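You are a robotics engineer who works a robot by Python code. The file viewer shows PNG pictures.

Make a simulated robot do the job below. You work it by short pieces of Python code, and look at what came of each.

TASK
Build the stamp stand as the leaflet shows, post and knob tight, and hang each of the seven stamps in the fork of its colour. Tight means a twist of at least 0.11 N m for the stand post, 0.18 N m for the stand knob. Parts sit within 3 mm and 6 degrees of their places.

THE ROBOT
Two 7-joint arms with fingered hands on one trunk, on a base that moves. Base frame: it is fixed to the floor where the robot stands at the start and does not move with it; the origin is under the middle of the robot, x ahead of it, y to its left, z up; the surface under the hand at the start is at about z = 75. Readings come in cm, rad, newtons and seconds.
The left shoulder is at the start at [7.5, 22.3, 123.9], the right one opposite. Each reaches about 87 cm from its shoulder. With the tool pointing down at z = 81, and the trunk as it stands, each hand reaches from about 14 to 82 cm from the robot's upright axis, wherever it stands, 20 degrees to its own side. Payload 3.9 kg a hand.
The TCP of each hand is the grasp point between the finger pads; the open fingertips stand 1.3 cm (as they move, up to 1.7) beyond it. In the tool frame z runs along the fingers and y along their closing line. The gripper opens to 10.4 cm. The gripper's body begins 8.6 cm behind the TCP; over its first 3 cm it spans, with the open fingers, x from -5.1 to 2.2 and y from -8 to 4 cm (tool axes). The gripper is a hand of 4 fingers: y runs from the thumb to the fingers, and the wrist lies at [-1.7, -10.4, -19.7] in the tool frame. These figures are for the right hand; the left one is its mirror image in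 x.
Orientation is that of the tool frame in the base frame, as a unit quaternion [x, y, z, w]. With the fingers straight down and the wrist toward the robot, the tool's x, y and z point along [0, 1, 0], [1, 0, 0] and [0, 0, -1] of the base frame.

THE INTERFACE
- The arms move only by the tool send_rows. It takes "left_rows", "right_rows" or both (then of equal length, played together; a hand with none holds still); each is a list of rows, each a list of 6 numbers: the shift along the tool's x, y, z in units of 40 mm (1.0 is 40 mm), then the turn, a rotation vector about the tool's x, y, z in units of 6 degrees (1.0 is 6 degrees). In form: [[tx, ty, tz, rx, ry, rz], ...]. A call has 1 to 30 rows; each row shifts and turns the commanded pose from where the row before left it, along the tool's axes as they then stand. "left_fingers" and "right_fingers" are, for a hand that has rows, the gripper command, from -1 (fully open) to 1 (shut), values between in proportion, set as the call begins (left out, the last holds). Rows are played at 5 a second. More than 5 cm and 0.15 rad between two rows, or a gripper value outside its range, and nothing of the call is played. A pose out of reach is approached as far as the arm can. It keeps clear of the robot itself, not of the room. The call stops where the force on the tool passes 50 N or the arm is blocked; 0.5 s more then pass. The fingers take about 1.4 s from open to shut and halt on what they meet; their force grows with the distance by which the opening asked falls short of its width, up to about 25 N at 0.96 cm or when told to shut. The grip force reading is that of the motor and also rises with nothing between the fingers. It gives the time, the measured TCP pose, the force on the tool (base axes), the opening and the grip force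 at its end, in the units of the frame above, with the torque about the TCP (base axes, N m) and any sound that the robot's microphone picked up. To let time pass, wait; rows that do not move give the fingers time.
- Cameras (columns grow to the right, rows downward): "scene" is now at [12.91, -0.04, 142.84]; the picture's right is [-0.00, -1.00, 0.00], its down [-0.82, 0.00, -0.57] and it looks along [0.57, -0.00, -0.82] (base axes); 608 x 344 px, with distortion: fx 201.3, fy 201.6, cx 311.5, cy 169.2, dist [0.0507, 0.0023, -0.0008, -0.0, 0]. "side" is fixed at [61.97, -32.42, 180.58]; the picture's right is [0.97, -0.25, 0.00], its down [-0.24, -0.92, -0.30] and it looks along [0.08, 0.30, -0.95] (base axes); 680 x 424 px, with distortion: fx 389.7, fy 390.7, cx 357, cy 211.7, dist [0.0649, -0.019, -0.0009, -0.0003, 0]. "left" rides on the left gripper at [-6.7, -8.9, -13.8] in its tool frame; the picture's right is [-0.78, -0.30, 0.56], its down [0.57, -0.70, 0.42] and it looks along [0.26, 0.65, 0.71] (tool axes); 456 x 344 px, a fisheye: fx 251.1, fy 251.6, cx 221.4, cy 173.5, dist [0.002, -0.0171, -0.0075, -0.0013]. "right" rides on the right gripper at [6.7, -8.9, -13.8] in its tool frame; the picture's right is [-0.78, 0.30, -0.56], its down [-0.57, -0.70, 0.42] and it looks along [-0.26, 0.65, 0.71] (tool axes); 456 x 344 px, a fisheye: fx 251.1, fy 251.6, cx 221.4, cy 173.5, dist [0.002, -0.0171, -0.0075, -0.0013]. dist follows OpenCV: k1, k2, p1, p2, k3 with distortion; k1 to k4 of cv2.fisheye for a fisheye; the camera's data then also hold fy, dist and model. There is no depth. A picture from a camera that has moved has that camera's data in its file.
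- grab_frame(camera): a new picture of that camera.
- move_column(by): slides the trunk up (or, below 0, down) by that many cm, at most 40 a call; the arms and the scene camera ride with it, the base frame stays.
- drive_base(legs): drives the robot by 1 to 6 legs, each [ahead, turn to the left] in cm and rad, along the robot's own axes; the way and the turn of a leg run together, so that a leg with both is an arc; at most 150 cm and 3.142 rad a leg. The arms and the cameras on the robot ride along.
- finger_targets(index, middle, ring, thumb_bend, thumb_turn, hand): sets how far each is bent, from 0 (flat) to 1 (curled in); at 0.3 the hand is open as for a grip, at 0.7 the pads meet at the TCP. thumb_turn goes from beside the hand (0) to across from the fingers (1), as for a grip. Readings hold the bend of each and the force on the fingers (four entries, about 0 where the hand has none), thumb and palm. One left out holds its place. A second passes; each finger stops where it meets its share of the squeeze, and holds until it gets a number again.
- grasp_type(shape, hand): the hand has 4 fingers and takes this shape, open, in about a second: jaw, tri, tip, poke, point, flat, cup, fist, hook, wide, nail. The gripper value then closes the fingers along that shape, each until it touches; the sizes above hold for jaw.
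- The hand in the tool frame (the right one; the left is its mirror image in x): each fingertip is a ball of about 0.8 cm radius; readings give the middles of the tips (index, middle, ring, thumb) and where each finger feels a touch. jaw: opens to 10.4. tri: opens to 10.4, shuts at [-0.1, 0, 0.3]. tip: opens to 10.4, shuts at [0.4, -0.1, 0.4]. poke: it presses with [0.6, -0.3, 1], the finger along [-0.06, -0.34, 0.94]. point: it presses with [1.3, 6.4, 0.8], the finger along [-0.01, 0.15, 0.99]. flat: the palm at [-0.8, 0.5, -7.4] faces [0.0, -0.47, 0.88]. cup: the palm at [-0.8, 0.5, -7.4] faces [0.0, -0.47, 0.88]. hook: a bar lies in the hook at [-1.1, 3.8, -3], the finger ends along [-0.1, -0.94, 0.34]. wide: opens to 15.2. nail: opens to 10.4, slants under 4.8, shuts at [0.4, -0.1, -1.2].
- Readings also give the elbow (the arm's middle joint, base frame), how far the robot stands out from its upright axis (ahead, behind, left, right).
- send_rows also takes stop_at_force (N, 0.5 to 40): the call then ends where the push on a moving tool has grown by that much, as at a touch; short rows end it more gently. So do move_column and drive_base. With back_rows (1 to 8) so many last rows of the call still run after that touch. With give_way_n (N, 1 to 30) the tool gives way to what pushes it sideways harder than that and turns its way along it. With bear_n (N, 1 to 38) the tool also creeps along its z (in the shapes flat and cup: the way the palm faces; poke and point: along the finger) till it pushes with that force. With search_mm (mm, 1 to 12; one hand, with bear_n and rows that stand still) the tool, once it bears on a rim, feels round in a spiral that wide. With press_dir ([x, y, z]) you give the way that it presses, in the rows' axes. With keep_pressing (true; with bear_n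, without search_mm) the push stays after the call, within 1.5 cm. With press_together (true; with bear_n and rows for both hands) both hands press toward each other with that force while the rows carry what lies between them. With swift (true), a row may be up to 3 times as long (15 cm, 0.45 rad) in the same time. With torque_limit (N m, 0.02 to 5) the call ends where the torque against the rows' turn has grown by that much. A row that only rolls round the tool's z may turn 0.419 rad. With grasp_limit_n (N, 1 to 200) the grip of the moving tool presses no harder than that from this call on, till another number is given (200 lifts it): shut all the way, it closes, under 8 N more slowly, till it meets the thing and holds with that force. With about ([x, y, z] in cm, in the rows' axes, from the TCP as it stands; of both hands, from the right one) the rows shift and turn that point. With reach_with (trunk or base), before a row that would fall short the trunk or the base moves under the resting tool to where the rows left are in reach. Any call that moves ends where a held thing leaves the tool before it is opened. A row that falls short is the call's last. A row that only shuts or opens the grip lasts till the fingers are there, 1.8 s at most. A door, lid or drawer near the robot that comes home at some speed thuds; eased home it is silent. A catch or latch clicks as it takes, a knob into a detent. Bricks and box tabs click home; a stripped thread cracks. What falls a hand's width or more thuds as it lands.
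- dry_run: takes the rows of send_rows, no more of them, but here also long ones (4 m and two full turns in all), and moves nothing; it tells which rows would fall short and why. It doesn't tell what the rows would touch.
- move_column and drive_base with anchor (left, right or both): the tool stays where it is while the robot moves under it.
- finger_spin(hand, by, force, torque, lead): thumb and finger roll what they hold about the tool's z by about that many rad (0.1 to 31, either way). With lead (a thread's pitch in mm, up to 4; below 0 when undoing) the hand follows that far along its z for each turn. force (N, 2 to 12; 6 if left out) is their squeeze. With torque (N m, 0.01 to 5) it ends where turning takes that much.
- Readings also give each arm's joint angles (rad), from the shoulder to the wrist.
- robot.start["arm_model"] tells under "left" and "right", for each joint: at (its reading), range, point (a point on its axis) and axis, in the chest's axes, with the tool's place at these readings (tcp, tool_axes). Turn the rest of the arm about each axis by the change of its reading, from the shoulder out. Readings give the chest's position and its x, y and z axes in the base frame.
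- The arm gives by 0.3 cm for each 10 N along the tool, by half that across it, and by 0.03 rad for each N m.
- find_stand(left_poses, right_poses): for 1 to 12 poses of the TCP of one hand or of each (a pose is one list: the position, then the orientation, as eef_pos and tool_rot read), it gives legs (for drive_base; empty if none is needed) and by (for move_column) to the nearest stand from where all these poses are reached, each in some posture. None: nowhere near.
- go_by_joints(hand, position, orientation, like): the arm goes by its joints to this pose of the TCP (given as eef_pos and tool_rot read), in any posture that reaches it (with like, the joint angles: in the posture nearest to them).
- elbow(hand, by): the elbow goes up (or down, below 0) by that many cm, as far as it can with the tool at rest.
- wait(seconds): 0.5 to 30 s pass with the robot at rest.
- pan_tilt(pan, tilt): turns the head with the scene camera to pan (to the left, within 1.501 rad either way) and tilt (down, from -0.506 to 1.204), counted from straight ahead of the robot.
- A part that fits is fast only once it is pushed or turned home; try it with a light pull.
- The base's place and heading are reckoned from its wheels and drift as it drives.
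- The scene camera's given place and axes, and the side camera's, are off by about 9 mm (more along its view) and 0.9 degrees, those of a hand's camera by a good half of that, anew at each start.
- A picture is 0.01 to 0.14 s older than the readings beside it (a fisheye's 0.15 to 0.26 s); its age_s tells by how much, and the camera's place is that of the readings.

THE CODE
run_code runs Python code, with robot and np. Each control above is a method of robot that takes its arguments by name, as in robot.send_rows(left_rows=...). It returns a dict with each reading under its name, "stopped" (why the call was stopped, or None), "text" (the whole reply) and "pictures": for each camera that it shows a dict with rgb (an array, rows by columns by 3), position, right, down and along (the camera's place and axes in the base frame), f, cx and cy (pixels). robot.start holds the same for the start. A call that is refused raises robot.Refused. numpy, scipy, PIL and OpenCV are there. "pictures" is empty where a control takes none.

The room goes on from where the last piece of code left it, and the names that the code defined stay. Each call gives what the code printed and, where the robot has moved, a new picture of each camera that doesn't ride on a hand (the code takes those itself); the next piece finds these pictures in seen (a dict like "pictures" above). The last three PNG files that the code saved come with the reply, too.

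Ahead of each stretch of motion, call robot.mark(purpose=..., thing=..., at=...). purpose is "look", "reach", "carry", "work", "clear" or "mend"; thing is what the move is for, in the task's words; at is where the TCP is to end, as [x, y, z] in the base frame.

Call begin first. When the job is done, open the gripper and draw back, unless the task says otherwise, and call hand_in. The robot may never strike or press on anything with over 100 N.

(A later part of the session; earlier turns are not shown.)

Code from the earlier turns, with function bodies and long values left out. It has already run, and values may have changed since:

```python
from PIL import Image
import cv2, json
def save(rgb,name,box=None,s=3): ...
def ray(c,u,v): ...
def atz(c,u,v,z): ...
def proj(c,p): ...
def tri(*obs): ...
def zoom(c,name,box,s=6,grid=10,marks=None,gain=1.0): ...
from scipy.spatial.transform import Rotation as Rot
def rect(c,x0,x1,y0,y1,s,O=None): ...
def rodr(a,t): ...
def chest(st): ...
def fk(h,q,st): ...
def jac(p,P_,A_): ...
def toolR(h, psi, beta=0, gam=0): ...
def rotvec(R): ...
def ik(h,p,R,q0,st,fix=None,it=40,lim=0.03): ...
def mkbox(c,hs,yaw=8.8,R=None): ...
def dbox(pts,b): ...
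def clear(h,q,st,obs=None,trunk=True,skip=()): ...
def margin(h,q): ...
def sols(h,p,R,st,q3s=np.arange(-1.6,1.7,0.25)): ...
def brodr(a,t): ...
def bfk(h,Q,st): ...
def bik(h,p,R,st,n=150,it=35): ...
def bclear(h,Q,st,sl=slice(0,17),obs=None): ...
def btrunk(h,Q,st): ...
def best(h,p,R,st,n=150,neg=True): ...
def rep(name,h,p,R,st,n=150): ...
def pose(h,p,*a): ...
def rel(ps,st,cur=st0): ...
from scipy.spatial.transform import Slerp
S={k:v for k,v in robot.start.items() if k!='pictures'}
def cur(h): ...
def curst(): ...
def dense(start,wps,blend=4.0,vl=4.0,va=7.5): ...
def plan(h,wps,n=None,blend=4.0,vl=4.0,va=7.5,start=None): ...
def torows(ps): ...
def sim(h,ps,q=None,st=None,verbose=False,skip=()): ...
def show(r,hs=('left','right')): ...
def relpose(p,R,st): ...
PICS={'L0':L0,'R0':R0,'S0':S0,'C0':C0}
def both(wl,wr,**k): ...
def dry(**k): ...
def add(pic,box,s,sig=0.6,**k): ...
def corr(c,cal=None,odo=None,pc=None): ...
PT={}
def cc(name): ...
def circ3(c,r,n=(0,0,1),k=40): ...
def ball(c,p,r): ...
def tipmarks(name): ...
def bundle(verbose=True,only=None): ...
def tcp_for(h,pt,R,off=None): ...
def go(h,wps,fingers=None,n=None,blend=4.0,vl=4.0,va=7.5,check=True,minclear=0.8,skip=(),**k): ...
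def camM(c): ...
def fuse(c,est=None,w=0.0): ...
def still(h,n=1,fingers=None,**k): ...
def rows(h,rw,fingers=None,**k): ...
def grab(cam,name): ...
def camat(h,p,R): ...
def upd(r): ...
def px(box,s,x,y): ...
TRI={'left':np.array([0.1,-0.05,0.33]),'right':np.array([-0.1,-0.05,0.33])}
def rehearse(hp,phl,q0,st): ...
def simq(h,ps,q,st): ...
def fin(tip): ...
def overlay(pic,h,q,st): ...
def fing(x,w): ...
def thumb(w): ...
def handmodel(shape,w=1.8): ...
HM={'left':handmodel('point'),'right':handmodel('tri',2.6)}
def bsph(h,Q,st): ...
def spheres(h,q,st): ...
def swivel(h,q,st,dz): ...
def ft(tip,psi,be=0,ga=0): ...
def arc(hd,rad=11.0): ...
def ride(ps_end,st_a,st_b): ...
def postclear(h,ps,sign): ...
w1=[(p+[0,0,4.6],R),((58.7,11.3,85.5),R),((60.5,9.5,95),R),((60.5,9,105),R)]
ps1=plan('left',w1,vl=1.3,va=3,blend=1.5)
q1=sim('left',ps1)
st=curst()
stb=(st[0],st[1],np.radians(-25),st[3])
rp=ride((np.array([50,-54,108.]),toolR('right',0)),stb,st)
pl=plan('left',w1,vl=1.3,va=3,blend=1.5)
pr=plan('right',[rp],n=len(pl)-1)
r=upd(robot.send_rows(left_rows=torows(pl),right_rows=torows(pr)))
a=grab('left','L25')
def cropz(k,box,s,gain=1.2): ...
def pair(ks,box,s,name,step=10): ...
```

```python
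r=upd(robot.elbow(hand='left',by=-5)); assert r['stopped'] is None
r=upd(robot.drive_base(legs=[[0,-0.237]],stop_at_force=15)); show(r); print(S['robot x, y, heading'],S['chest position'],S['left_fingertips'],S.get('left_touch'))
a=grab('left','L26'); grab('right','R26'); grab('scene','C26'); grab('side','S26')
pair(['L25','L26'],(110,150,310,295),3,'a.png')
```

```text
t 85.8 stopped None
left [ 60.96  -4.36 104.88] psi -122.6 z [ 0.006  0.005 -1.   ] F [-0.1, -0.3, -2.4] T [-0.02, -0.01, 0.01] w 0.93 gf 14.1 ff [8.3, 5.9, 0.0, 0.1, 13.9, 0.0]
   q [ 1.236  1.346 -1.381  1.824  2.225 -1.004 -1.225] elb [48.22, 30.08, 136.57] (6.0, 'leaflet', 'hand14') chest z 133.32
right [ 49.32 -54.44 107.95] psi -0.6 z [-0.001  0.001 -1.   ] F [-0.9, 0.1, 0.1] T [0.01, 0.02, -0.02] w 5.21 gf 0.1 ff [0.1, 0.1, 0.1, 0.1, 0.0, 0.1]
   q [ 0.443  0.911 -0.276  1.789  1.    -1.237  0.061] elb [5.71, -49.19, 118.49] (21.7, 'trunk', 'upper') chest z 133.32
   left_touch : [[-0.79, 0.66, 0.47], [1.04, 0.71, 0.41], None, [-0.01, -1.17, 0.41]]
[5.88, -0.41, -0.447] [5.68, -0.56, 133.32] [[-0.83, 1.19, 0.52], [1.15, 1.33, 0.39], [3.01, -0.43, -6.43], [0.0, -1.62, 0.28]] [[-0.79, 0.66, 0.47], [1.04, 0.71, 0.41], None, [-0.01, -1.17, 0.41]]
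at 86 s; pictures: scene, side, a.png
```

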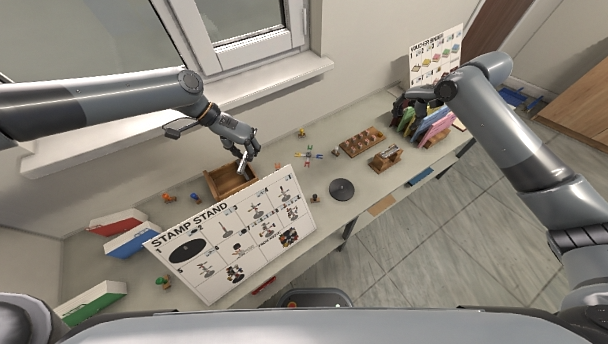

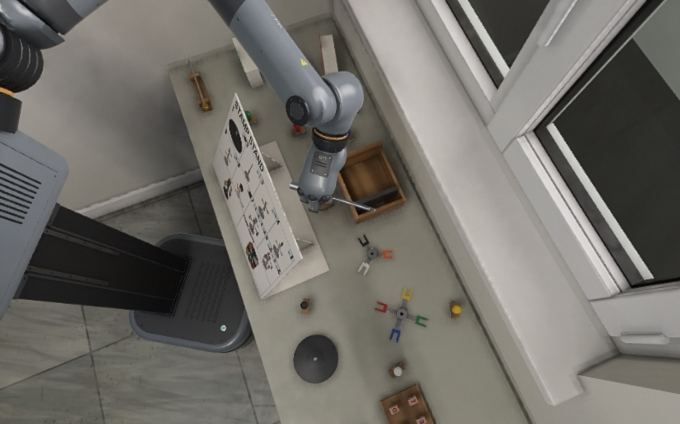

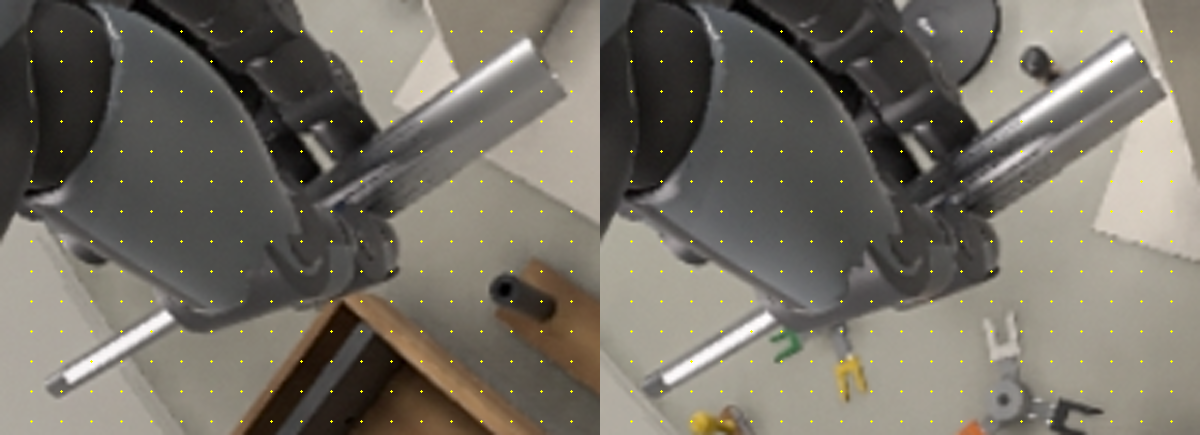

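```python
Rd=toolR('left',10); SD=np.array([60.8,-32.5,76.4])
wa=[((61.5,-21,103.5),toolR('left',-60))]; wb=[((SD[0],SD[1],95),Rd)]
psa=plan('left',wa,vl=1.0,va=2.6); qa=sim('left',psa); print(postclear('left',psa,1))
psb=plan('left',wb,vl=1.0,va=2.6,start=psa[-1]); qb=sim('left',psb,q=qa); print(postclear('left',psb,1))
st=curst(); stc=(st[0],st[1],st[2],st[3]-8); e2=ride(psb[-1],st,stc)
sim('left',plan('left',[(SD,Rd)],start=e2,vl=1.2),q=qb,st=stc,skip=('table','plate'))
r=go('left',wa,vl=1.0,va=2.6); print(S['left_fingertips'])
a=grab('left','L27'); pair(['L26','L27'],(110,150,310,295),3,'a.png')
names=['s3','s4','stud','black','white','yellow','fk','fw','fr','fb','foot']
c=cc('R26'); zoom(c,'b.png',(0,0,300,300),3.6,marks=proj(c,[PT[n] for n in names]))
```

```text
left sim: rows 26 maxerr 0.01 worst (5.7, 'leaflet', 'hand18') at 22 end q [ 1.32  1.03 -1.61  1.92  0.88 -0.68  0.94] elb [ 52.  22. 134.] minmargin (0.53, 4)
(1.5, 'leaflet')
left sim: rows 28 maxerr 0.02 worst (5.9, 'leaflet', 'hand18') at 0 end q [ 1.23  0.19 -1.53  1.14  0.71 -1.45  2.01] elb [ 46.   1. 124.] minmargin (0.56, 6)
(6.9, 'leaflet')
left sim: rows 10 maxerr 0.01 worst (4.2, 'leaflet', 'fore') at 7 end q [ 1.11 -0.07 -1.68  0.66  0.7  -1.18  1.99] elb [ 40.  -3. 111.] minmargin (0.33, 2)
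clear (5.7, 'leaflet', 'hand18')
t 91.3 stopped None
left [ 61.46 -21.06 103.39] psi -60.1 z [ 0.001  0.002 -1.   ] F [-0.8, -0.3, -2.4] T [-0.03, -0.05, 0.01] w 0.93 gf 14.2 ff [8.1, 5.8, 0.1, 0.0, 13.5, 0.0]
   q [ 1.321  1.031 -1.606  1.93   0.887 -0.686  0.927] elb [51.5, 21.97, 133.81] (5.9, 'leaflet', 'hand18') chest z 132.97
   left_touch : [[-0.77, 0.72, 0.49], [1.13, 0.72, 0.41], None, [-0.02, -1.15, 0.34]]
   left joints allow a turn about the tool's z of : [0.349, -2.443]
[[-0.83, 1.19, 0.52], [1.15, 1.33, 0.39], [3.01, -0.43, -6.43], [0.0, -1.62, 0.28]]
at 91 s; pictures: scene, side, a.png, b.png
```

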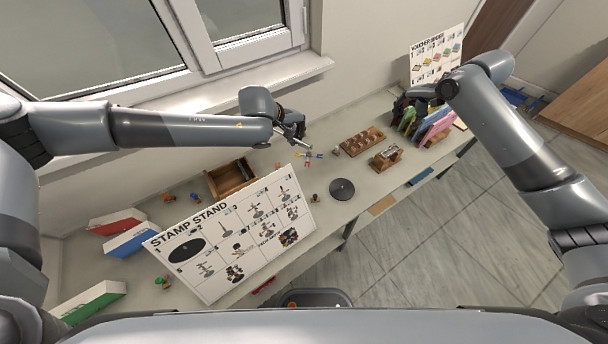

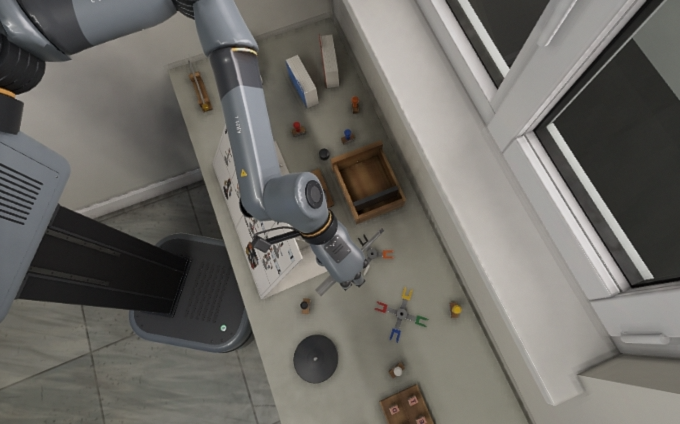

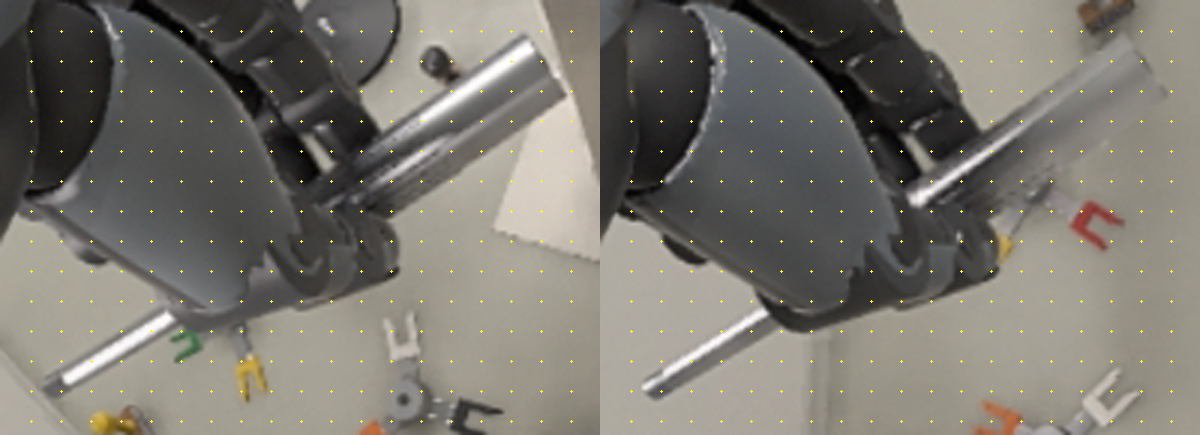

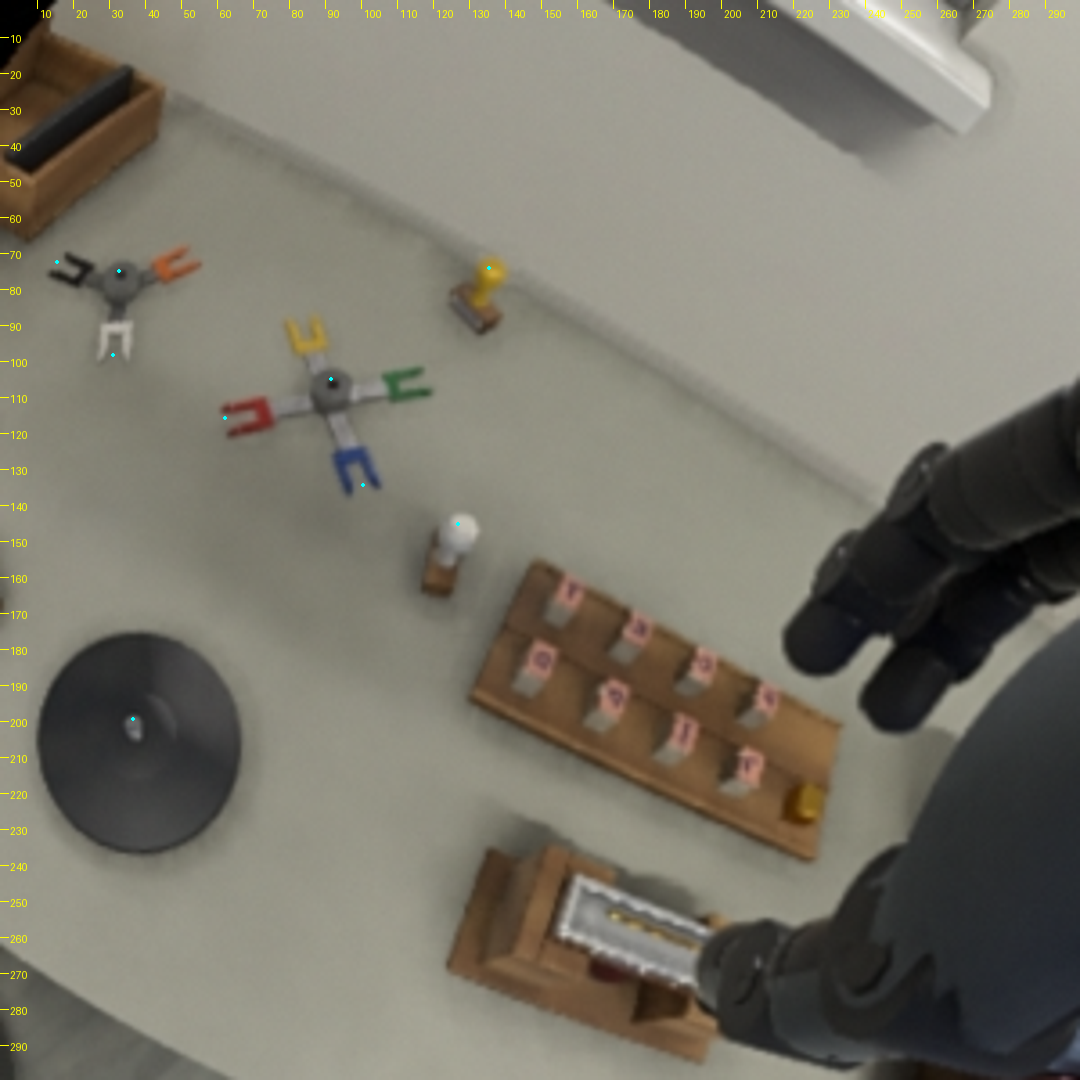

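```python
r=go('left',wb,vl=1.0,va=2.6); assert r['stopped'] is None
r=upd(robot.move_column(by=-9,stop_at_force=15)); assert r['stopped'] is None
r=go('left',[(SD+[0,0,1.6],Rd)],vl=1.0,skip=('table','plate'),minclear=2.5); assert r['stopped'] is None
a=grab('left','L28'); pair(['L27','L28'],(110,150,310,295),3,'a.png')
```

```text
clear (5.8, 'leaflet', 'hand18')
t 97.4 stopped None
left [ 61.01 -32.53  95.17] psi 10.5 z [ 0.    -0.003 -1.   ] F [-0.9, -0.1, -1.9] T [-0.01, 0.01, 0.02] w 0.93 gf 13.8 ff [7.9, 5.4, 0.0, 0.0, 12.9, 0.0]
   q [ 1.222  0.19  -1.52   1.14   0.696 -1.456  2.007] elb [46.01, 1.16, 123.62] (12.4, 'leaflet', 'fore') chest z 133.45
   left_touch : [[-0.79, 0.75, 0.51], [1.08, 0.71, 0.39], None, [0.05, -1.08, 0.5]]
   left joints allow a turn about the tool's z of : [1.571, -0.524]
clear (3.7, 'leaflet', 'fore')
t 106.2 stopped None
left [ 60.65 -32.35  77.9 ] psi 9.8 z [-0.003 -0.    -1.   ] F [0.5, 0.4, -2.8] T [-0.04, -0.03, 0.03] w 1.01 gf 14.0 ff [7.3, 5.8, 0.1, 0.0, 12.6, 0.1]
   q [ 1.127  0.035 -1.611  0.857  0.656 -1.281  2.005] elb [42.41, -0.93, 110.95] (3.5, 'plate', 'hand18') chest z 124.3
   left_touch : [[-0.76, 0.65, 0.52], [1.04, 0.63, 0.45], None, [0.0, -1.09, 0.41]]
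   left joints allow a turn about the tool's z of : [1.396, -0.175]
at 106 s; pictures: scene, side, a.png
```

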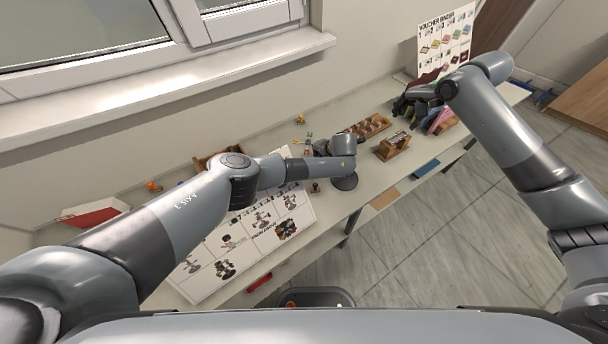

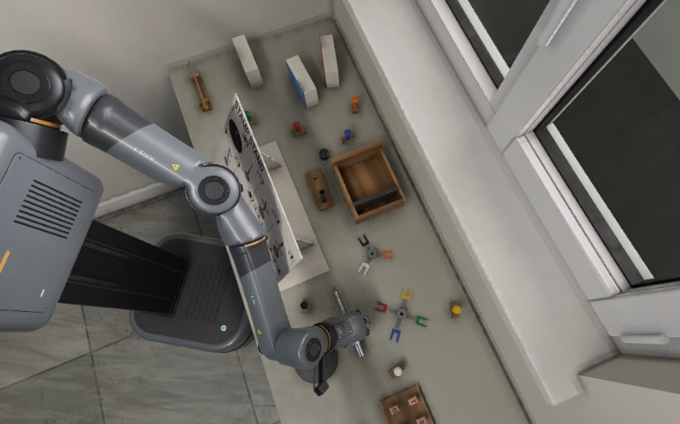

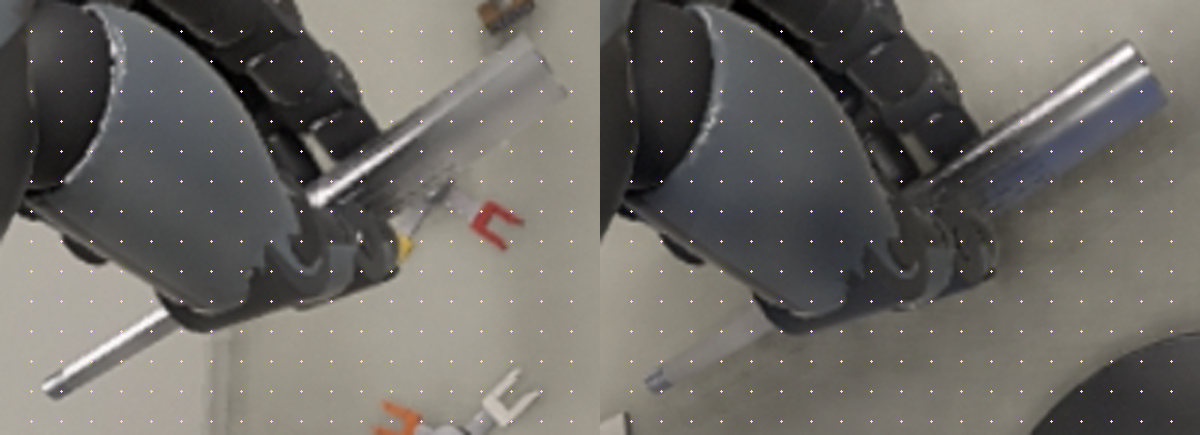

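```python
p,R=cur('left')
r=go('left',[(np.r_[p[:2],76.0],R)],vl=0.3,blend=0.1,stop_at_force=3,skip=('table','plate'))
robot.mark(purpose='clear',thing='stand post',at=[45,0,112])
still('left',2,fingers=0.68)
p,R=cur('left')
go('left',[(p+[0,0,0.3],R),(p+[0,0,5],R)],fingers=0.4,vl=1.0,skip=('table','plate'))
a=grab('left','L29'); zoom(a,'a.png',(60,100,400,344),3.4,gain=1.2)
```

```text
clear (3.4, 'leaflet', 'fore')
t 108.4 stopped stopped in row 8 (left hand): the force on the tool changed by as much as was asked; the commanded pose now lies on the row's line, as far along as the tool got
left [ 60.82 -32.37  76.56] psi 9.8 z [-0.001 -0.002 -1.   ] F [0.6, 0.0, -1.3] T [0.04, -0.01, -0.04] w 1.01 gf 14.2 ff [7.7, 5.4, 0.0, 0.0, 12.7, 0.0]
   q [ 1.108 -0.014 -1.628  0.763  0.654 -1.234  1.995] elb [41.43, -1.88, 110.15] (2.0, 'table', 'hand16') chest z 124.3
   left_touch : [[-0.79, 0.65, 0.53], [1.1, 0.73, 0.43], None, [-0.01, -1.16, 0.43]]
   left joints allow a turn about the tool's z of : [1.396, -0.175]
   stopped in row 8 (left hand) : the force on the tool changed by as much as was asked; the commanded pose now lies on the row's line, as far along as the tool got
t 109.7 stopped None
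left [ 60.72 -32.26  76.54] psi 9.8 z [-0.001 -0.002 -1.   ] F [0.1, -0.1, 0.9] T [-0.03, 0.02, -0.01] w 1.54 gf 0.1 ff [0.1, 0.0, 0.0, 0.1, 0.1, 0.1]
   q [ 1.105 -0.009 -1.627  0.771  0.651 -1.236  1.998] elb [41.43, -1.7, 110.23] (1.9, 'table', 'hand16') chest z 124.3
   left_mean force : [0.0, 0.08, -0.02]
   right_mean force : [0.38, 0.14, -0.12]
   left joints allow a turn about the tool's z of : [1.396, -0.175]
   tips [[-0.78, 1.75, 0.49], [1.09, 1.53, 0.35], [3.02, -0.51, -6.08], [0.0, -1.79, 0.3]]
clear (3.4, 'leaflet', 'fore')
t 111.3 stopped None
left [ 60.83 -32.52  81.49] psi 9.8 z [ 0.  0. -1.] F [-0.1, 0.2, 0.5] T [0.01, 0.01, 0.02] w 2.89 gf 0.1 ff [0.0, 0.1, 0.1, 0.0, 0.0, 0.0]
   q [ 1.152  0.106 -1.541  0.99   0.639 -1.37   1.993] elb [43.87, 0.36, 112.02] (4.4, 'leaflet', 'fore') chest z 124.3
   left joints allow a turn about the tool's z of : [1.396, -0.349]
at 111 s; pictures: scene, side, a.png
```

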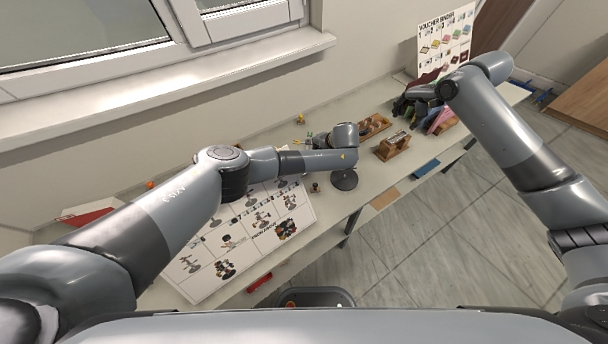

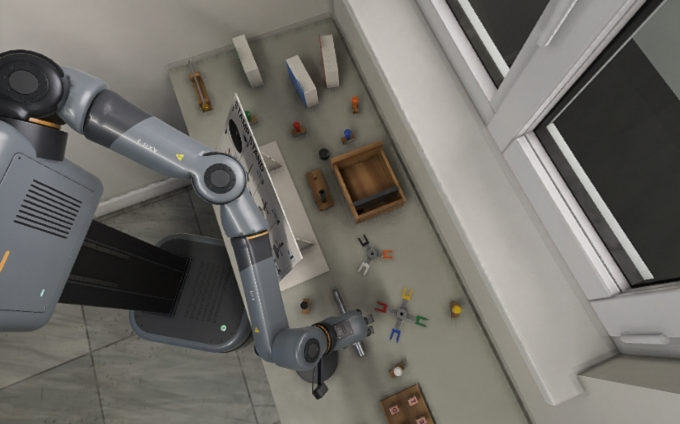

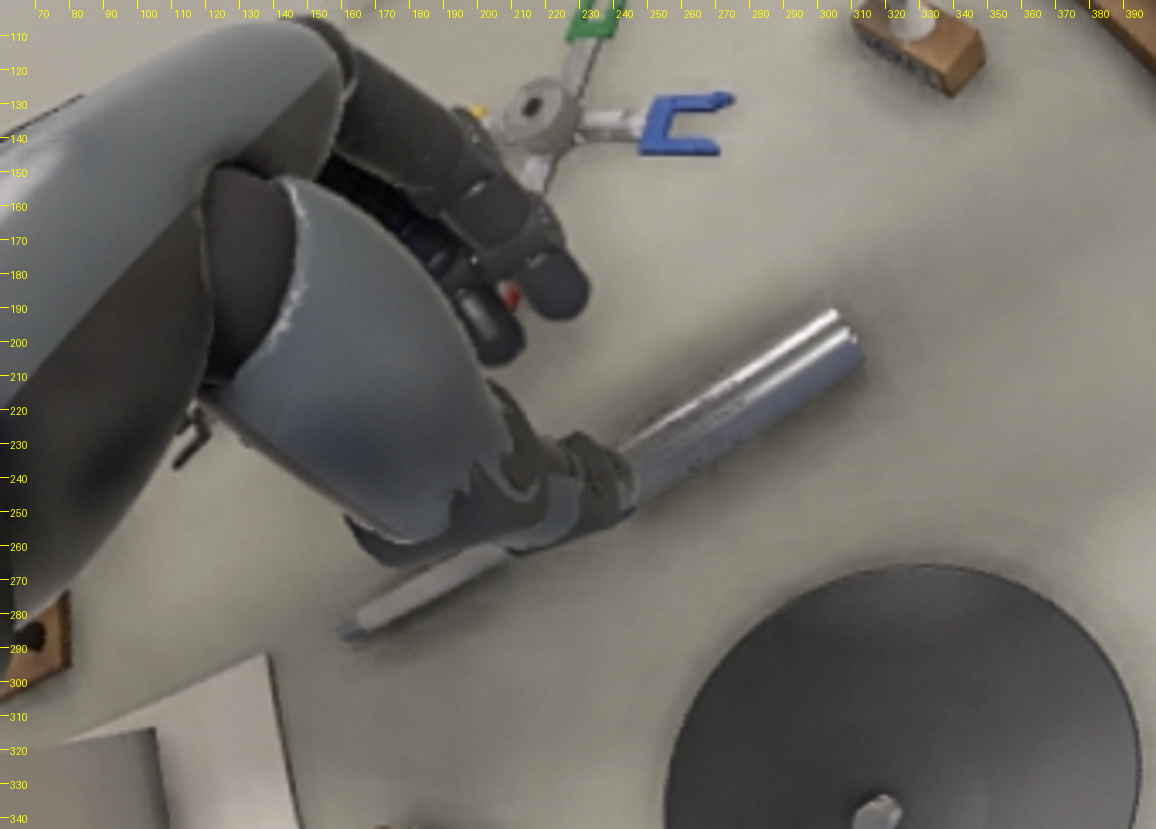

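```python
a=cc('L29'); B=(60,100)
F0=atz(a,*px(B,3.4,843,328),75.85); F3=atz(a,*px(B,3.4,342,633),75.6); print(F0,F3,np.linalg.norm(F3-F0))
u=F3-F0; u[2]=0; u/=np.linalg.norm(u); H=np.degrees(np.arctan2(u[1],u[0])); gp=F0+6.1*u; print(H,gp)
print('stud L29',atz(a,*px(B,3.4,878,812),77.75),PT['stud'])
HM['right']=handmodel('tri',1.8)
Rk=toolR('right',H-90); tp=gp-Rk@TRI['right']
def mutual(pl,pr,ql=None,qr=None):
    st=curst(); ql=np.array(S['left_joint angles']) if ql is None else ql; qr=np.array(S['right_joint angles']) if qr is None else qr; w=(99,)
    for i in range(max(len(pl),len(pr))):
        a_=pl[min(i,len(pl)-1)]; b_=pr[min(i,len(pr)-1)]
        ql,_=ik('left',*a_,ql,st); qr,_=ik('right',*b_,qr,st); A,na=spheres('left',ql,st); Bq,nb=spheres('right',qr,st)
        D=np.linalg.norm(A[:,None,:3]-Bq[None,:,:3],axis=2)-A[:,None,3]-Bq[None,:,3]; k=np.unravel_index(D.argmin(),D.shape); w=min(w,(round(float(D.min()),1),i,na[k[0]],nb[k[1]]))
    print('mutual',w)
p,R=cur('left')
wl=[((59,-30,96),toolR('left',-5)),((56,-18,109),toolR('left',-35)),((56,-8,111),toolR('left',-50))]
wr=[((50,-54,98.5),None),((57,-46,94),toolR('right',5)),(tp+[0,0,7],Rk)]
pl,pr=both(wl,wr); k=4; pr=[pr[0]]*k+pr; pl=pl+[pl[-1]]*k
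ql=sim('left',pl); qr=sim('right',pr); mutual(pl,pr)
psd=plan('right',[(tp,Rk)],start=pr[-1]); qr2=sim('right',psd,q=qr,skip=('table',))
for phi in (45,60,75):
    Rs=toolR('right',phi-90,90)
    psu=plan('right',[(tp+[0,0,6],Rk),((56,-34,87),toolR('right',(H-90+phi-90)/2,45)),((50.5,-35.6,86),Rs),((50.5,-35.6,82.6),Rs)],start=(tp,Rk),vl=1.0,va=2.8,blend=1.5); print(phi,len(psu)); sim('right',psu[3:],q=qr2)
```

```text
[ 61.94260605 -38.09269639  75.85      ] [ 58.82243577 -19.73015981  75.6       ] 18.62741829764228
99.64361480712562 [ 60.92073857 -32.07889669  75.85      ]
stud L29 [ 50.53222373 -36.01921568  77.75      ] [ 50.48222765 -35.6413006   77.78517047]
left sim: rows 16 maxerr 0.46 worst (4.6, 'leaflet', 'fore') at 0 end q [ 1.06  1.6  -0.93  2.48  1.24 -1.03  0.89] elb [ 43.  36. 130.] minmargin (0.03, 4)
right sim: rows 16 maxerr 0.0 worst (8.3, 'plate', 'hand18') at 15 end q [ 0.59  0.42 -0.76  1.46  0.58 -0.97  0.21] elb [ 16. -39. 103.] minmargin (0.72, 4)
mutual (10.1, 0, 'hand0', 'hand14')
right sim: rows 3 maxerr 0.0 worst (2.4, 'plate', 'hand18') at 2 end q [ 0.57  0.34 -0.81  1.25  0.56 -0.8   0.16] elb [ 17. -37. 102.] minmargin (0.75, 2)
45 49
right sim: rows 45 maxerr 0.02 worst (2.0, 'table', 'wrist') at 44 end q [-0.1   0.09  0.06  1.49  1.86 -0.7  -0.26] elb [  1. -26.  95.] minmargin (0.49, 2)
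60 47
right sim: rows 43 maxerr 0.02 worst (1.9, 'table', 'wrist') at 42 end q [ 0.07  0.2   0.07  1.3   1.9  -0.96 -0.23] elb [  4. -31.  96.] minmargin (0.6, 2)
75 45
right sim: rows 41 maxerr 0.02 worst (1.2, 'table', 'wrist') at 40 end q [ 0.28  0.29  0.03  1.    1.96 -1.23 -0.28] elb [  9. -36.  99.] minmargin (0.69, 2)
at 111 s; pictures: none, as the robot has not moved
```

```python
wl=[((59,-30,96),toolR('left',-5)),((57,-19,108),toolR('left',-35))]
pl,pr=both(wl,wr); k=3; pr=[pr[0]]*k+pr; pl=pl+[pl[-1]]*k
sim('left',pl); mutual(pl,pr)
robot.mark(purpose='mend',thing='stand post',at=tp.tolist())
r=upd(robot.send_rows(left_rows=torows(pl),right_rows=torows(pr),right_fingers=0.33)); show(r)
a=grab('right','R30'); b=grab('left','L30')
zoom(a,'a.png',(60,100,340,344),4,marks=proj(a,[F0,F3,gp]),gain=1.2)
zoom(b,'b.png',(0,0,456,344),2.5,grid=20)
```

```text
left sim: rows 12 maxerr 0.01 worst (4.6, 'leaflet', 'fore') at 0 end q [ 1.24  1.08 -1.17  2.23  0.91 -1.35  1.32] elb [ 51.  23. 125.] minmargin (0.28, 4)
mutual (7.7, 5, 'hand0', 'hand0')
t 114.2 stopped None
left [ 57.04 -19.11 108.07] psi -34.7 z [-0.001  0.002 -1.   ] F [-0.1, 0.5, 0.0] T [0.02, 0.01, -0.02] w 2.89 gf 0.0 ff [0.1, 0.0, 0.1, 0.1, 0.1, 0.0]
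   q [ 1.264  1.075 -1.19   2.227  0.92  -1.349  1.33 ] elb [51.32, 23.26, 125.31] (7.6, 'leaflet', 'hand18') chest z 124.29
right [ 61.06 -31.76  82.95] psi 9.4 z [-0.007 -0.005 -1.   ] F [0.3, 0.2, -0.6] T [0.0, -0.04, -0.01] w 3.45 gf 0.1 ff [0.0, 0.1, 0.1, 0.0, 0.1, 0.0]
   q [ 0.588  0.408 -0.754  1.457  0.565 -0.983  0.211] elb [16.11, -38.73, 102.73] (8.1, 'leaflet', 'hand0') chest z 124.29
   left joints allow a turn about the tool's z of : [4.014, -2.443]
   right joints allow a turn about the tool's z of : [1.396, -1.222]
at 114 s; pictures: scene, side, a.png, b.png
```

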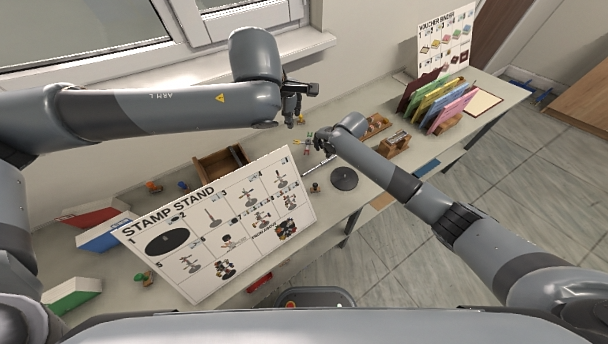

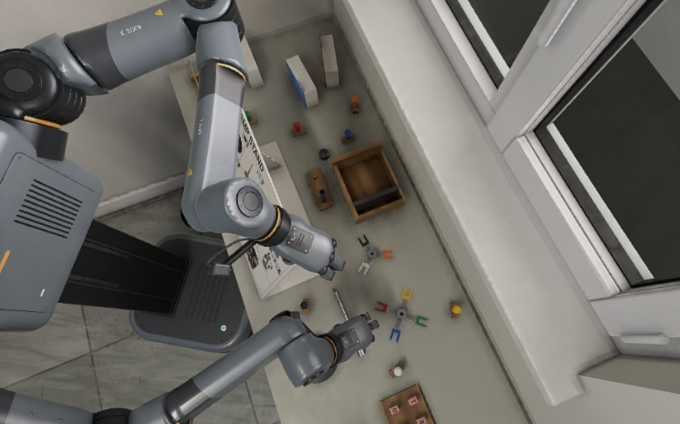

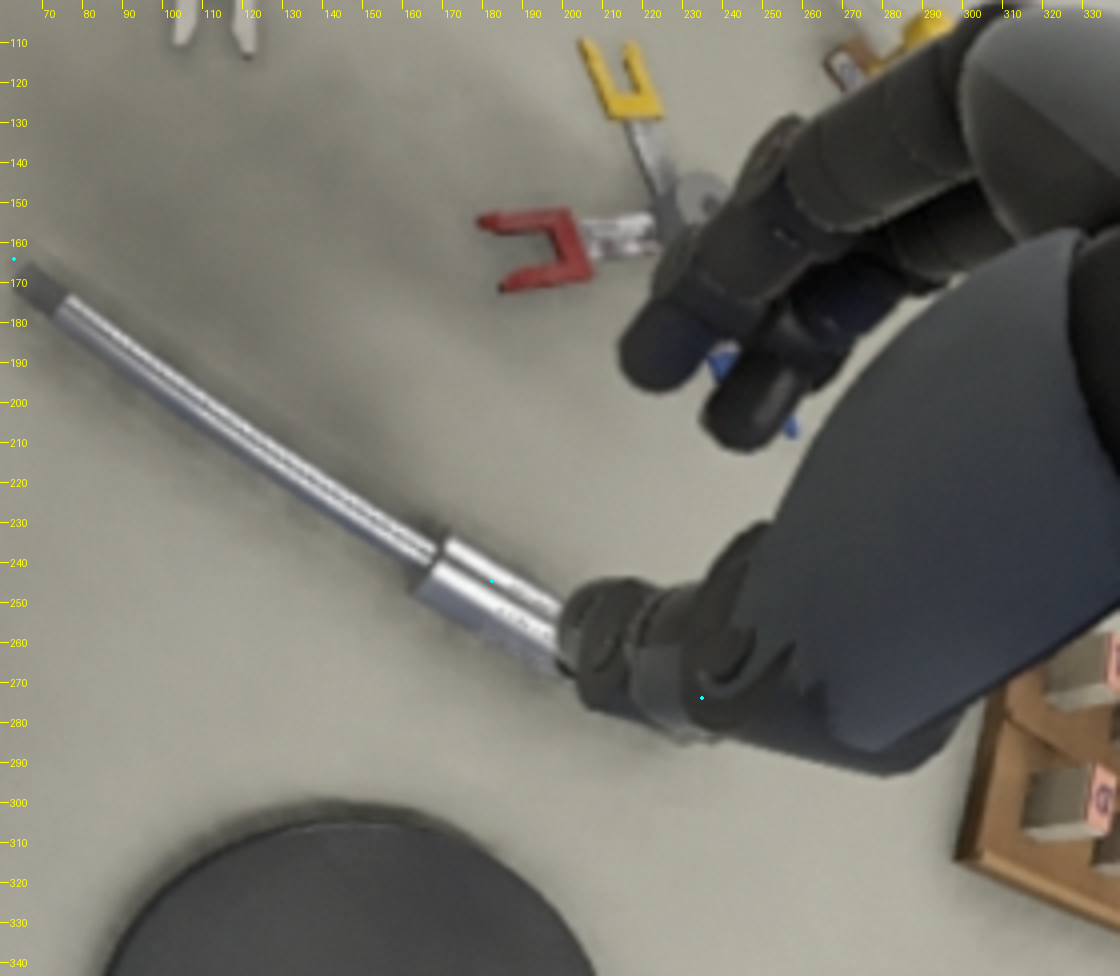

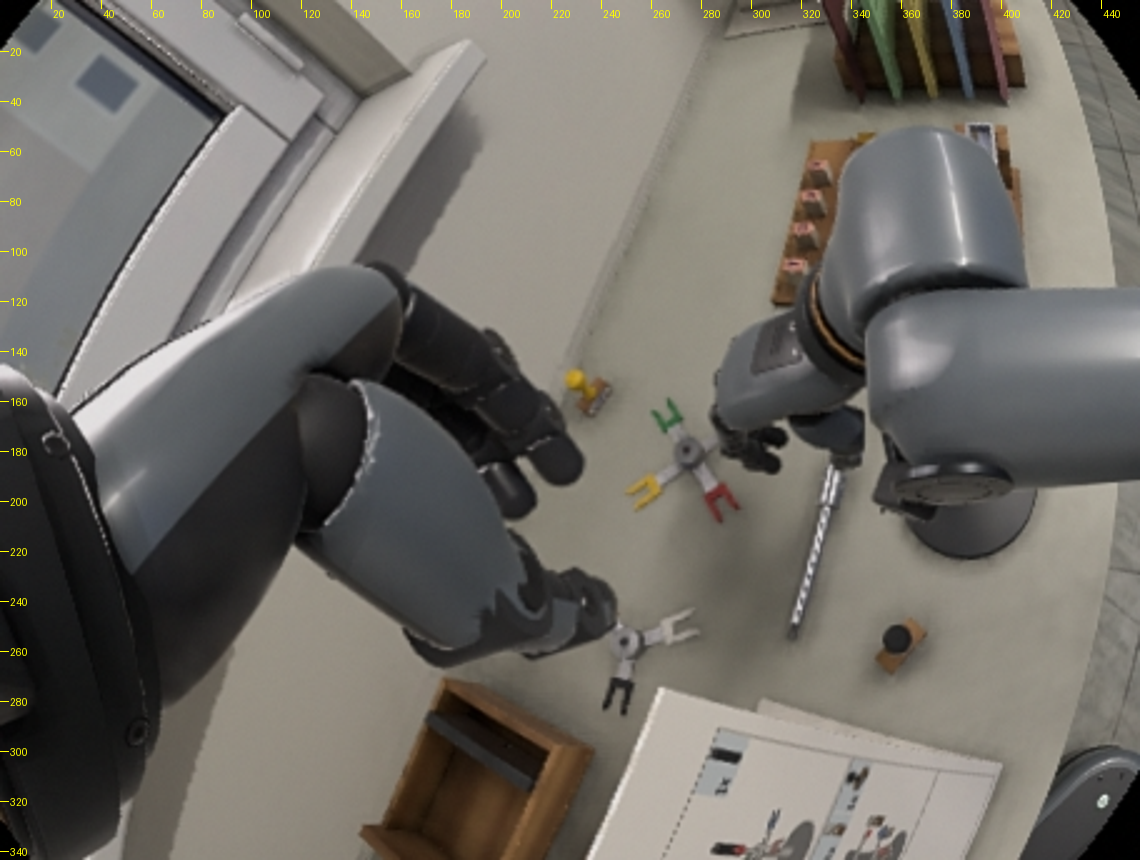

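```python
a=cc('R30'); B=(60,100)
F1=atz(a,*px(B,4,431,561),75.85); F2=atz(a,*px(B,4,62,305),75.85); u=F2-F1; print(F1,F2,np.linalg.norm(u)); u/=np.linalg.norm(u); H=np.degrees(np.arctan2(u[1],u[0])); print(H)
Rk=toolR('right',H-90); gp=F1-1.7*u; tp=gp-Rk@TRI['right']; print(tp)
go('right',[(np.r_[tp[:2],79],Rk),(np.r_[tp[:2],77.0],Rk)],vl=1.5,blend=1,skip=('plate',))
go('right',[(np.r_[tp[:2],75.7],Rk)],vl=0.22,blend=0.1,stop_at_force=2.5,skip=('table','plate'))
still('right',4,fingers=1,grasp_limit_n=14,bear_n=3.5)
a=grab('right','R31'); zoom(a,'a.png',(60,100,340,344),4,gain=1.2)
```

```text
[ 60.33243357 -30.7038305   75.85      ] [ 58.82197573 -21.30105324  75.85      ] 9.523324154716375
99.12600177633607
[ 60.63557051 -32.27564728  76.18      ]
clear (2.4, 'table', 'hand14')
t 115.8 stopped None
right [ 60.69 -32.49  77.33] psi 9.5 z [ 0.01   0.002 -1.   ] F [-0.2, 0.5, -0.3] T [0.01, 0.0, -0.02] w 3.45 gf 0.0 ff [0.1, 0.0, 0.1, 0.0, 0.1, 0.0]
   q [ 0.557  0.367 -0.784  1.306  0.555 -0.824  0.159] elb [15.86, -37.7, 101.94] (2.8, 'table', 'hand14') chest z 124.29
   right joints allow a turn about the tool's z of : [1.745, -1.047]
clear (7.8, 'black', 'hand9')
t 117.8 stopped stopped in row 8 (right hand): the force on the tool changed by as much as was asked; the commanded pose now lies on the row's line, as far along as the tool got
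right [ 60.75 -32.32  76.4 ] psi 9.0 z [-0.     0.006 -1.   ] F [-0.1, -0.4, 0.5] T [0.0, -0.01, 0.01] w 3.53 gf 0.1 ff [0.1, 0.0, 0.0, 0.0, 0.2, 0.1]
   q [ 0.56   0.351 -0.787  1.269  0.552 -0.808  0.161] elb [16.55, -37.02, 101.58] (1.9, 'table', 'hand16') chest z 124.28
   right joints allow a turn about the tool's z of : [1.745, -0.873]
   stopped in row 8 (right hand) : the force on the tool changed by as much as was asked; the commanded pose now lies on the row's line, as far along as the tool got
t 119.5 stopped None
right [ 60.72 -32.29  76.4 ] psi 9.0 z [-0.     0.006 -1.   ] F [-0.1, 0.8, 2.1] T [-0.05, 0.02, -0.02] w 1.27 gf 14.3 ff [6.7, 7.1, 0.1, 0.0, 15.1, 0.0]
   q [ 0.56   0.349 -0.787  1.267  0.552 -0.808  0.161] elb [16.55, -37.02, 101.58] (1.7, 'table', 'hand16') chest z 124.16
   left_mean force : [-0.01, 0.01, -0.01]
   right_mean force : [-0.3, 0.01, 3.46]
   right_touch : [[0.78, 0.59, 0.3], [-1.11, 0.56, 0.35], None, [-0.02, -1.16, 0.5]]
   right joints allow a turn about the tool's z of : [1.745, -0.873]
   tips [[0.79, 1.13, 0.42], [-1.1, 1.22, 0.31], [-2.95, -0.7, -5.73], [0.0, -1.7, 0.32]]
at 120 s; pictures: scene, side, a.png
```

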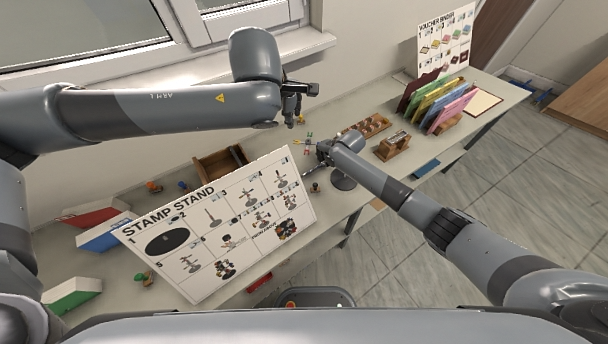

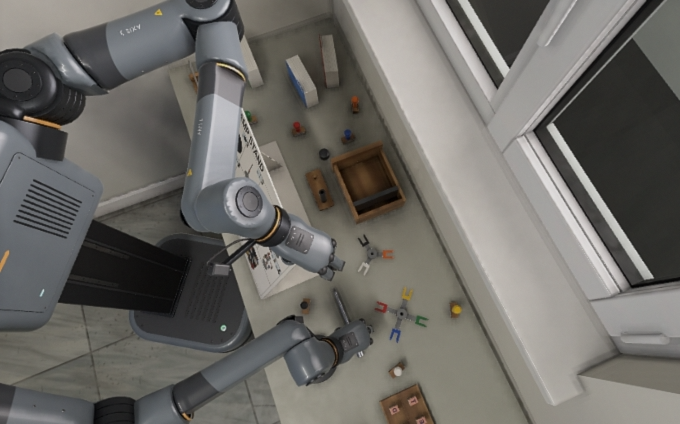

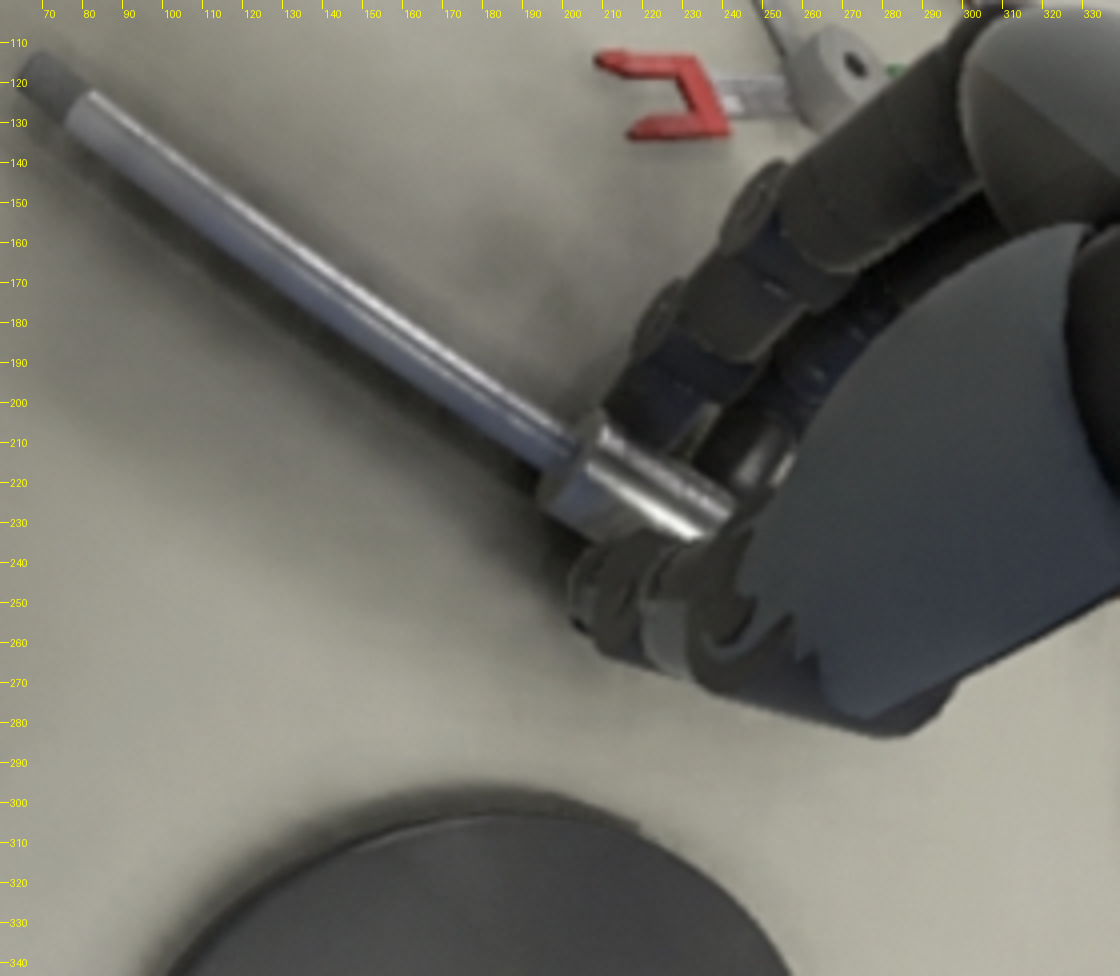

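```python
p,R=cur('right'); STUD=np.array([50.5,-35.95,77.77]); PHI=52; Rs=toolR('right',PHI-90,90)
Rm=Slerp([0,1],Rot.from_matrix(np.array([R,Rs])))(0.5).as_matrix()
robot.mark(purpose='carry',thing='stand post',at=[50.5,-36,85])
r=go('right',[(p+[0,0,2.5],R),((57.5,-33,85.5),Rm)],vl=0.8,va=2.6,blend=1.5,skip=('plate','table')); print(S['right_fingertips'])
a=grab('right','R32'); pair(['R31','R32'],(50,100,290,290),2.5,'a.png')
st=curst(); psR=plan('right',[((50.5,-36,86),Rs)],vl=0.8,va=2.6); qR=sim('right',psR)
qR2,_=ik('right',np.array([50.5,-36,84.3]),Rs,qR,st); SR,_=spheres('right',qR2,st)
SR=np.vstack([SR,np.r_[np.array([50.5,-36,84.3])+Rs@np.array([0,-1.7,0.3]),0.8]])
HM['left']=handmodel('tip',2.5)
def occl(c,t,Sx):
    d=t-c; L=np.linalg.norm(d); d/=L; s_=np.clip((Sx[:,:3]-c)@d,0,L); return (np.linalg.norm(c+s_[:,None]*d-Sx[:,:3],axis=1)-Sx[:,3]).min()
res=[]; qL=np.array(S['left_joint angles'])
for psi in (-110,-90,-70,-50,-30,-10):
  for gam in (0,20):
    Rl=toolR('left',psi,0,gam)
    for x in (48,52,56,60):
      for y in (-32,-28,-24):
        for z in (86,90,94):
            pt=np.array([x,y,z],float)
            if np.hypot(x-50.5,y+36)<8: continue
            c=camat('left',pt,Rl); uv=proj(c,STUD); d=np.linalg.norm(c['position']-STUD)
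            if not(258<uv[0]<410 and 50<uv[1]<300) or d>33: continue
            if occl(c['position'],STUD+[0,0,0.3],SR)<0.9: continue
            q=qL
            for t_ in (0.33,0.66,1): q,e=ik('left',cur('left')[0]*(1-t_)+pt*t_,Slerp([0,1],Rot.from_matrix(np.array([cur('left')[1],Rl])))(t_).as_matrix(),q,st)
            cl=clear('left',q,st)
            if e<0.1 and cl[0]>2.2:
                A,_=spheres('left',q,st); D=(np.linalg.norm(A[:,None,:3]-SR[None,:,:3],axis=2)-A[:,None,3]-SR[None,:,3]).min()
                res.append((round(d,1),psi,gam,x,y,z,uv.round(0).tolist(),c['position'].round(0).tolist(),cl,round(D,1)))
for x in sorted(res)[:14]: print(x)
```

```text
clear (8.2, 'leaflet', 'hand0')
t 124.6 stopped None
right [ 57.53 -33.07  85.08] psi -14.2 z [ 0.292  0.651 -0.701] F [0.2, -0.3, -2.7] T [-0.03, -0.02, -0.01] w 1.07 gf 13.7 ff [6.4, 6.1, 0.1, 0.0, 12.9, 0.0]
   q [ 0.26   0.45  -0.405  1.6    1.127 -0.691  0.192] elb [7.22, -38.08, 99.33] (8.5, 'plate', 'hand11') chest z 124.16
   right_touch : [[0.81, 0.57, 0.52], [-1.08, 0.43, 0.43], None, [0.0, -1.27, 0.39]]
   right joints allow a turn about the tool's z of : [2.793, -1.222]
[[0.84, 1.12, 0.5], [-1.07, 1.08, 0.3], [-3.01, -0.4, -6.46], [0.09, -1.78, 0.3]]
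right sim: rows 21 maxerr 0.02 worst (5.3, 'plate', 'hand5') at 20 end q [-0.07  0.24 -0.01  1.56  1.89 -0.72 -0.12] elb [  0. -30.  96.] minmargin (0.64, 2)
(np.float64(25.5), -10, 20, 48, -28, 86, [328.0, 193.0], [33.0, -32.0, 96.0], (2.7, 'leaflet', 'fore'), np.float64(5.0))
(np.float64(26.0), -30, 20, 56, -28, 90, [379.0, 231.0], [41.0, -27.0, 100.0], (2.6, 'leaflet', 'fore'), np.float64(9.3))
(np.float64(26.4), -90, 0, 60, -32, 86, [327.0, 155.0], [54.0, -22.0, 100.0], (2.3, 'leaflet', 'fore'), np.float64(6.1))
(np.float64(26.9), -50, 0, 52, -28, 86, [297.0, 166.0], [41.0, -25.0, 100.0], (3.1, 'leaflet', 'hand2'), np.float64(4.4))
(np.float64(27.8), -30, 20, 52, -28, 90, [348.0, 220.0], [37.0, -27.0, 100.0], (2.8, 'leaflet', 'fore'), np.float64(8.6))
(np.float64(28.0), -110, 0, 60, -32, 86, [298.0, 147.0], [57.0, -21.0, 100.0], (2.9, 'leaflet', 'hand0'), np.float64(5.4))
(np.float64(28.5), -70, 0, 60, -32, 90, [357.0, 191.0], [51.0, -25.0, 104.0], (3.4, 'leaflet', 'fore'), np.float64(8.8))
(np.float64(28.6), -50, 0, 48, -28, 86, [264.0, 166.0], [37.0, -25.0, 100.0], (3.7, 'leaflet', 'fore'), np.float64(2.8))
(np.float64(28.8), -30, 0, 48, -24, 86, [304.0, 133.0], [36.0, -25.0, 100.0], (2.9, 'leaflet', 'hand5'), np.float64(7.0))
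(np.float64(29.3), -10, 20, 48, -24, 90, [367.0, 190.0], [33.0, -28.0, 100.0], (3.2, 'leaflet', 'hand13'), np.float64(10.6))
(np.float64(29.9), -90, 0, 60, -32, 90, [335.0, 172.0], [54.0, -22.0, 104.0], (5.3, 'leaflet', 'hand0'), np.float64(7.9))
(np.float64(30.0), -30, 20, 48, -28, 90, [320.0, 211.0], [33.0, -27.0, 100.0], (3.2, 'leaflet', 'fore'), np.float64(7.6))
(np.float64(30.3), -70, 0, 60, -28, 90, [348.0, 160.0], [51.0, -21.0, 104.0], (2.3, 'leaflet', 'fore'), np.float64(10.6))
(np.float64(30.4), -50, 0, 48, -24, 86, [271.0, 136.0], [37.0, -21.0, 100.0], (2.3, 'leaflet', 'hand3'), np.float64(6.2))
at 125 s; pictures: scene, side, a.png
```

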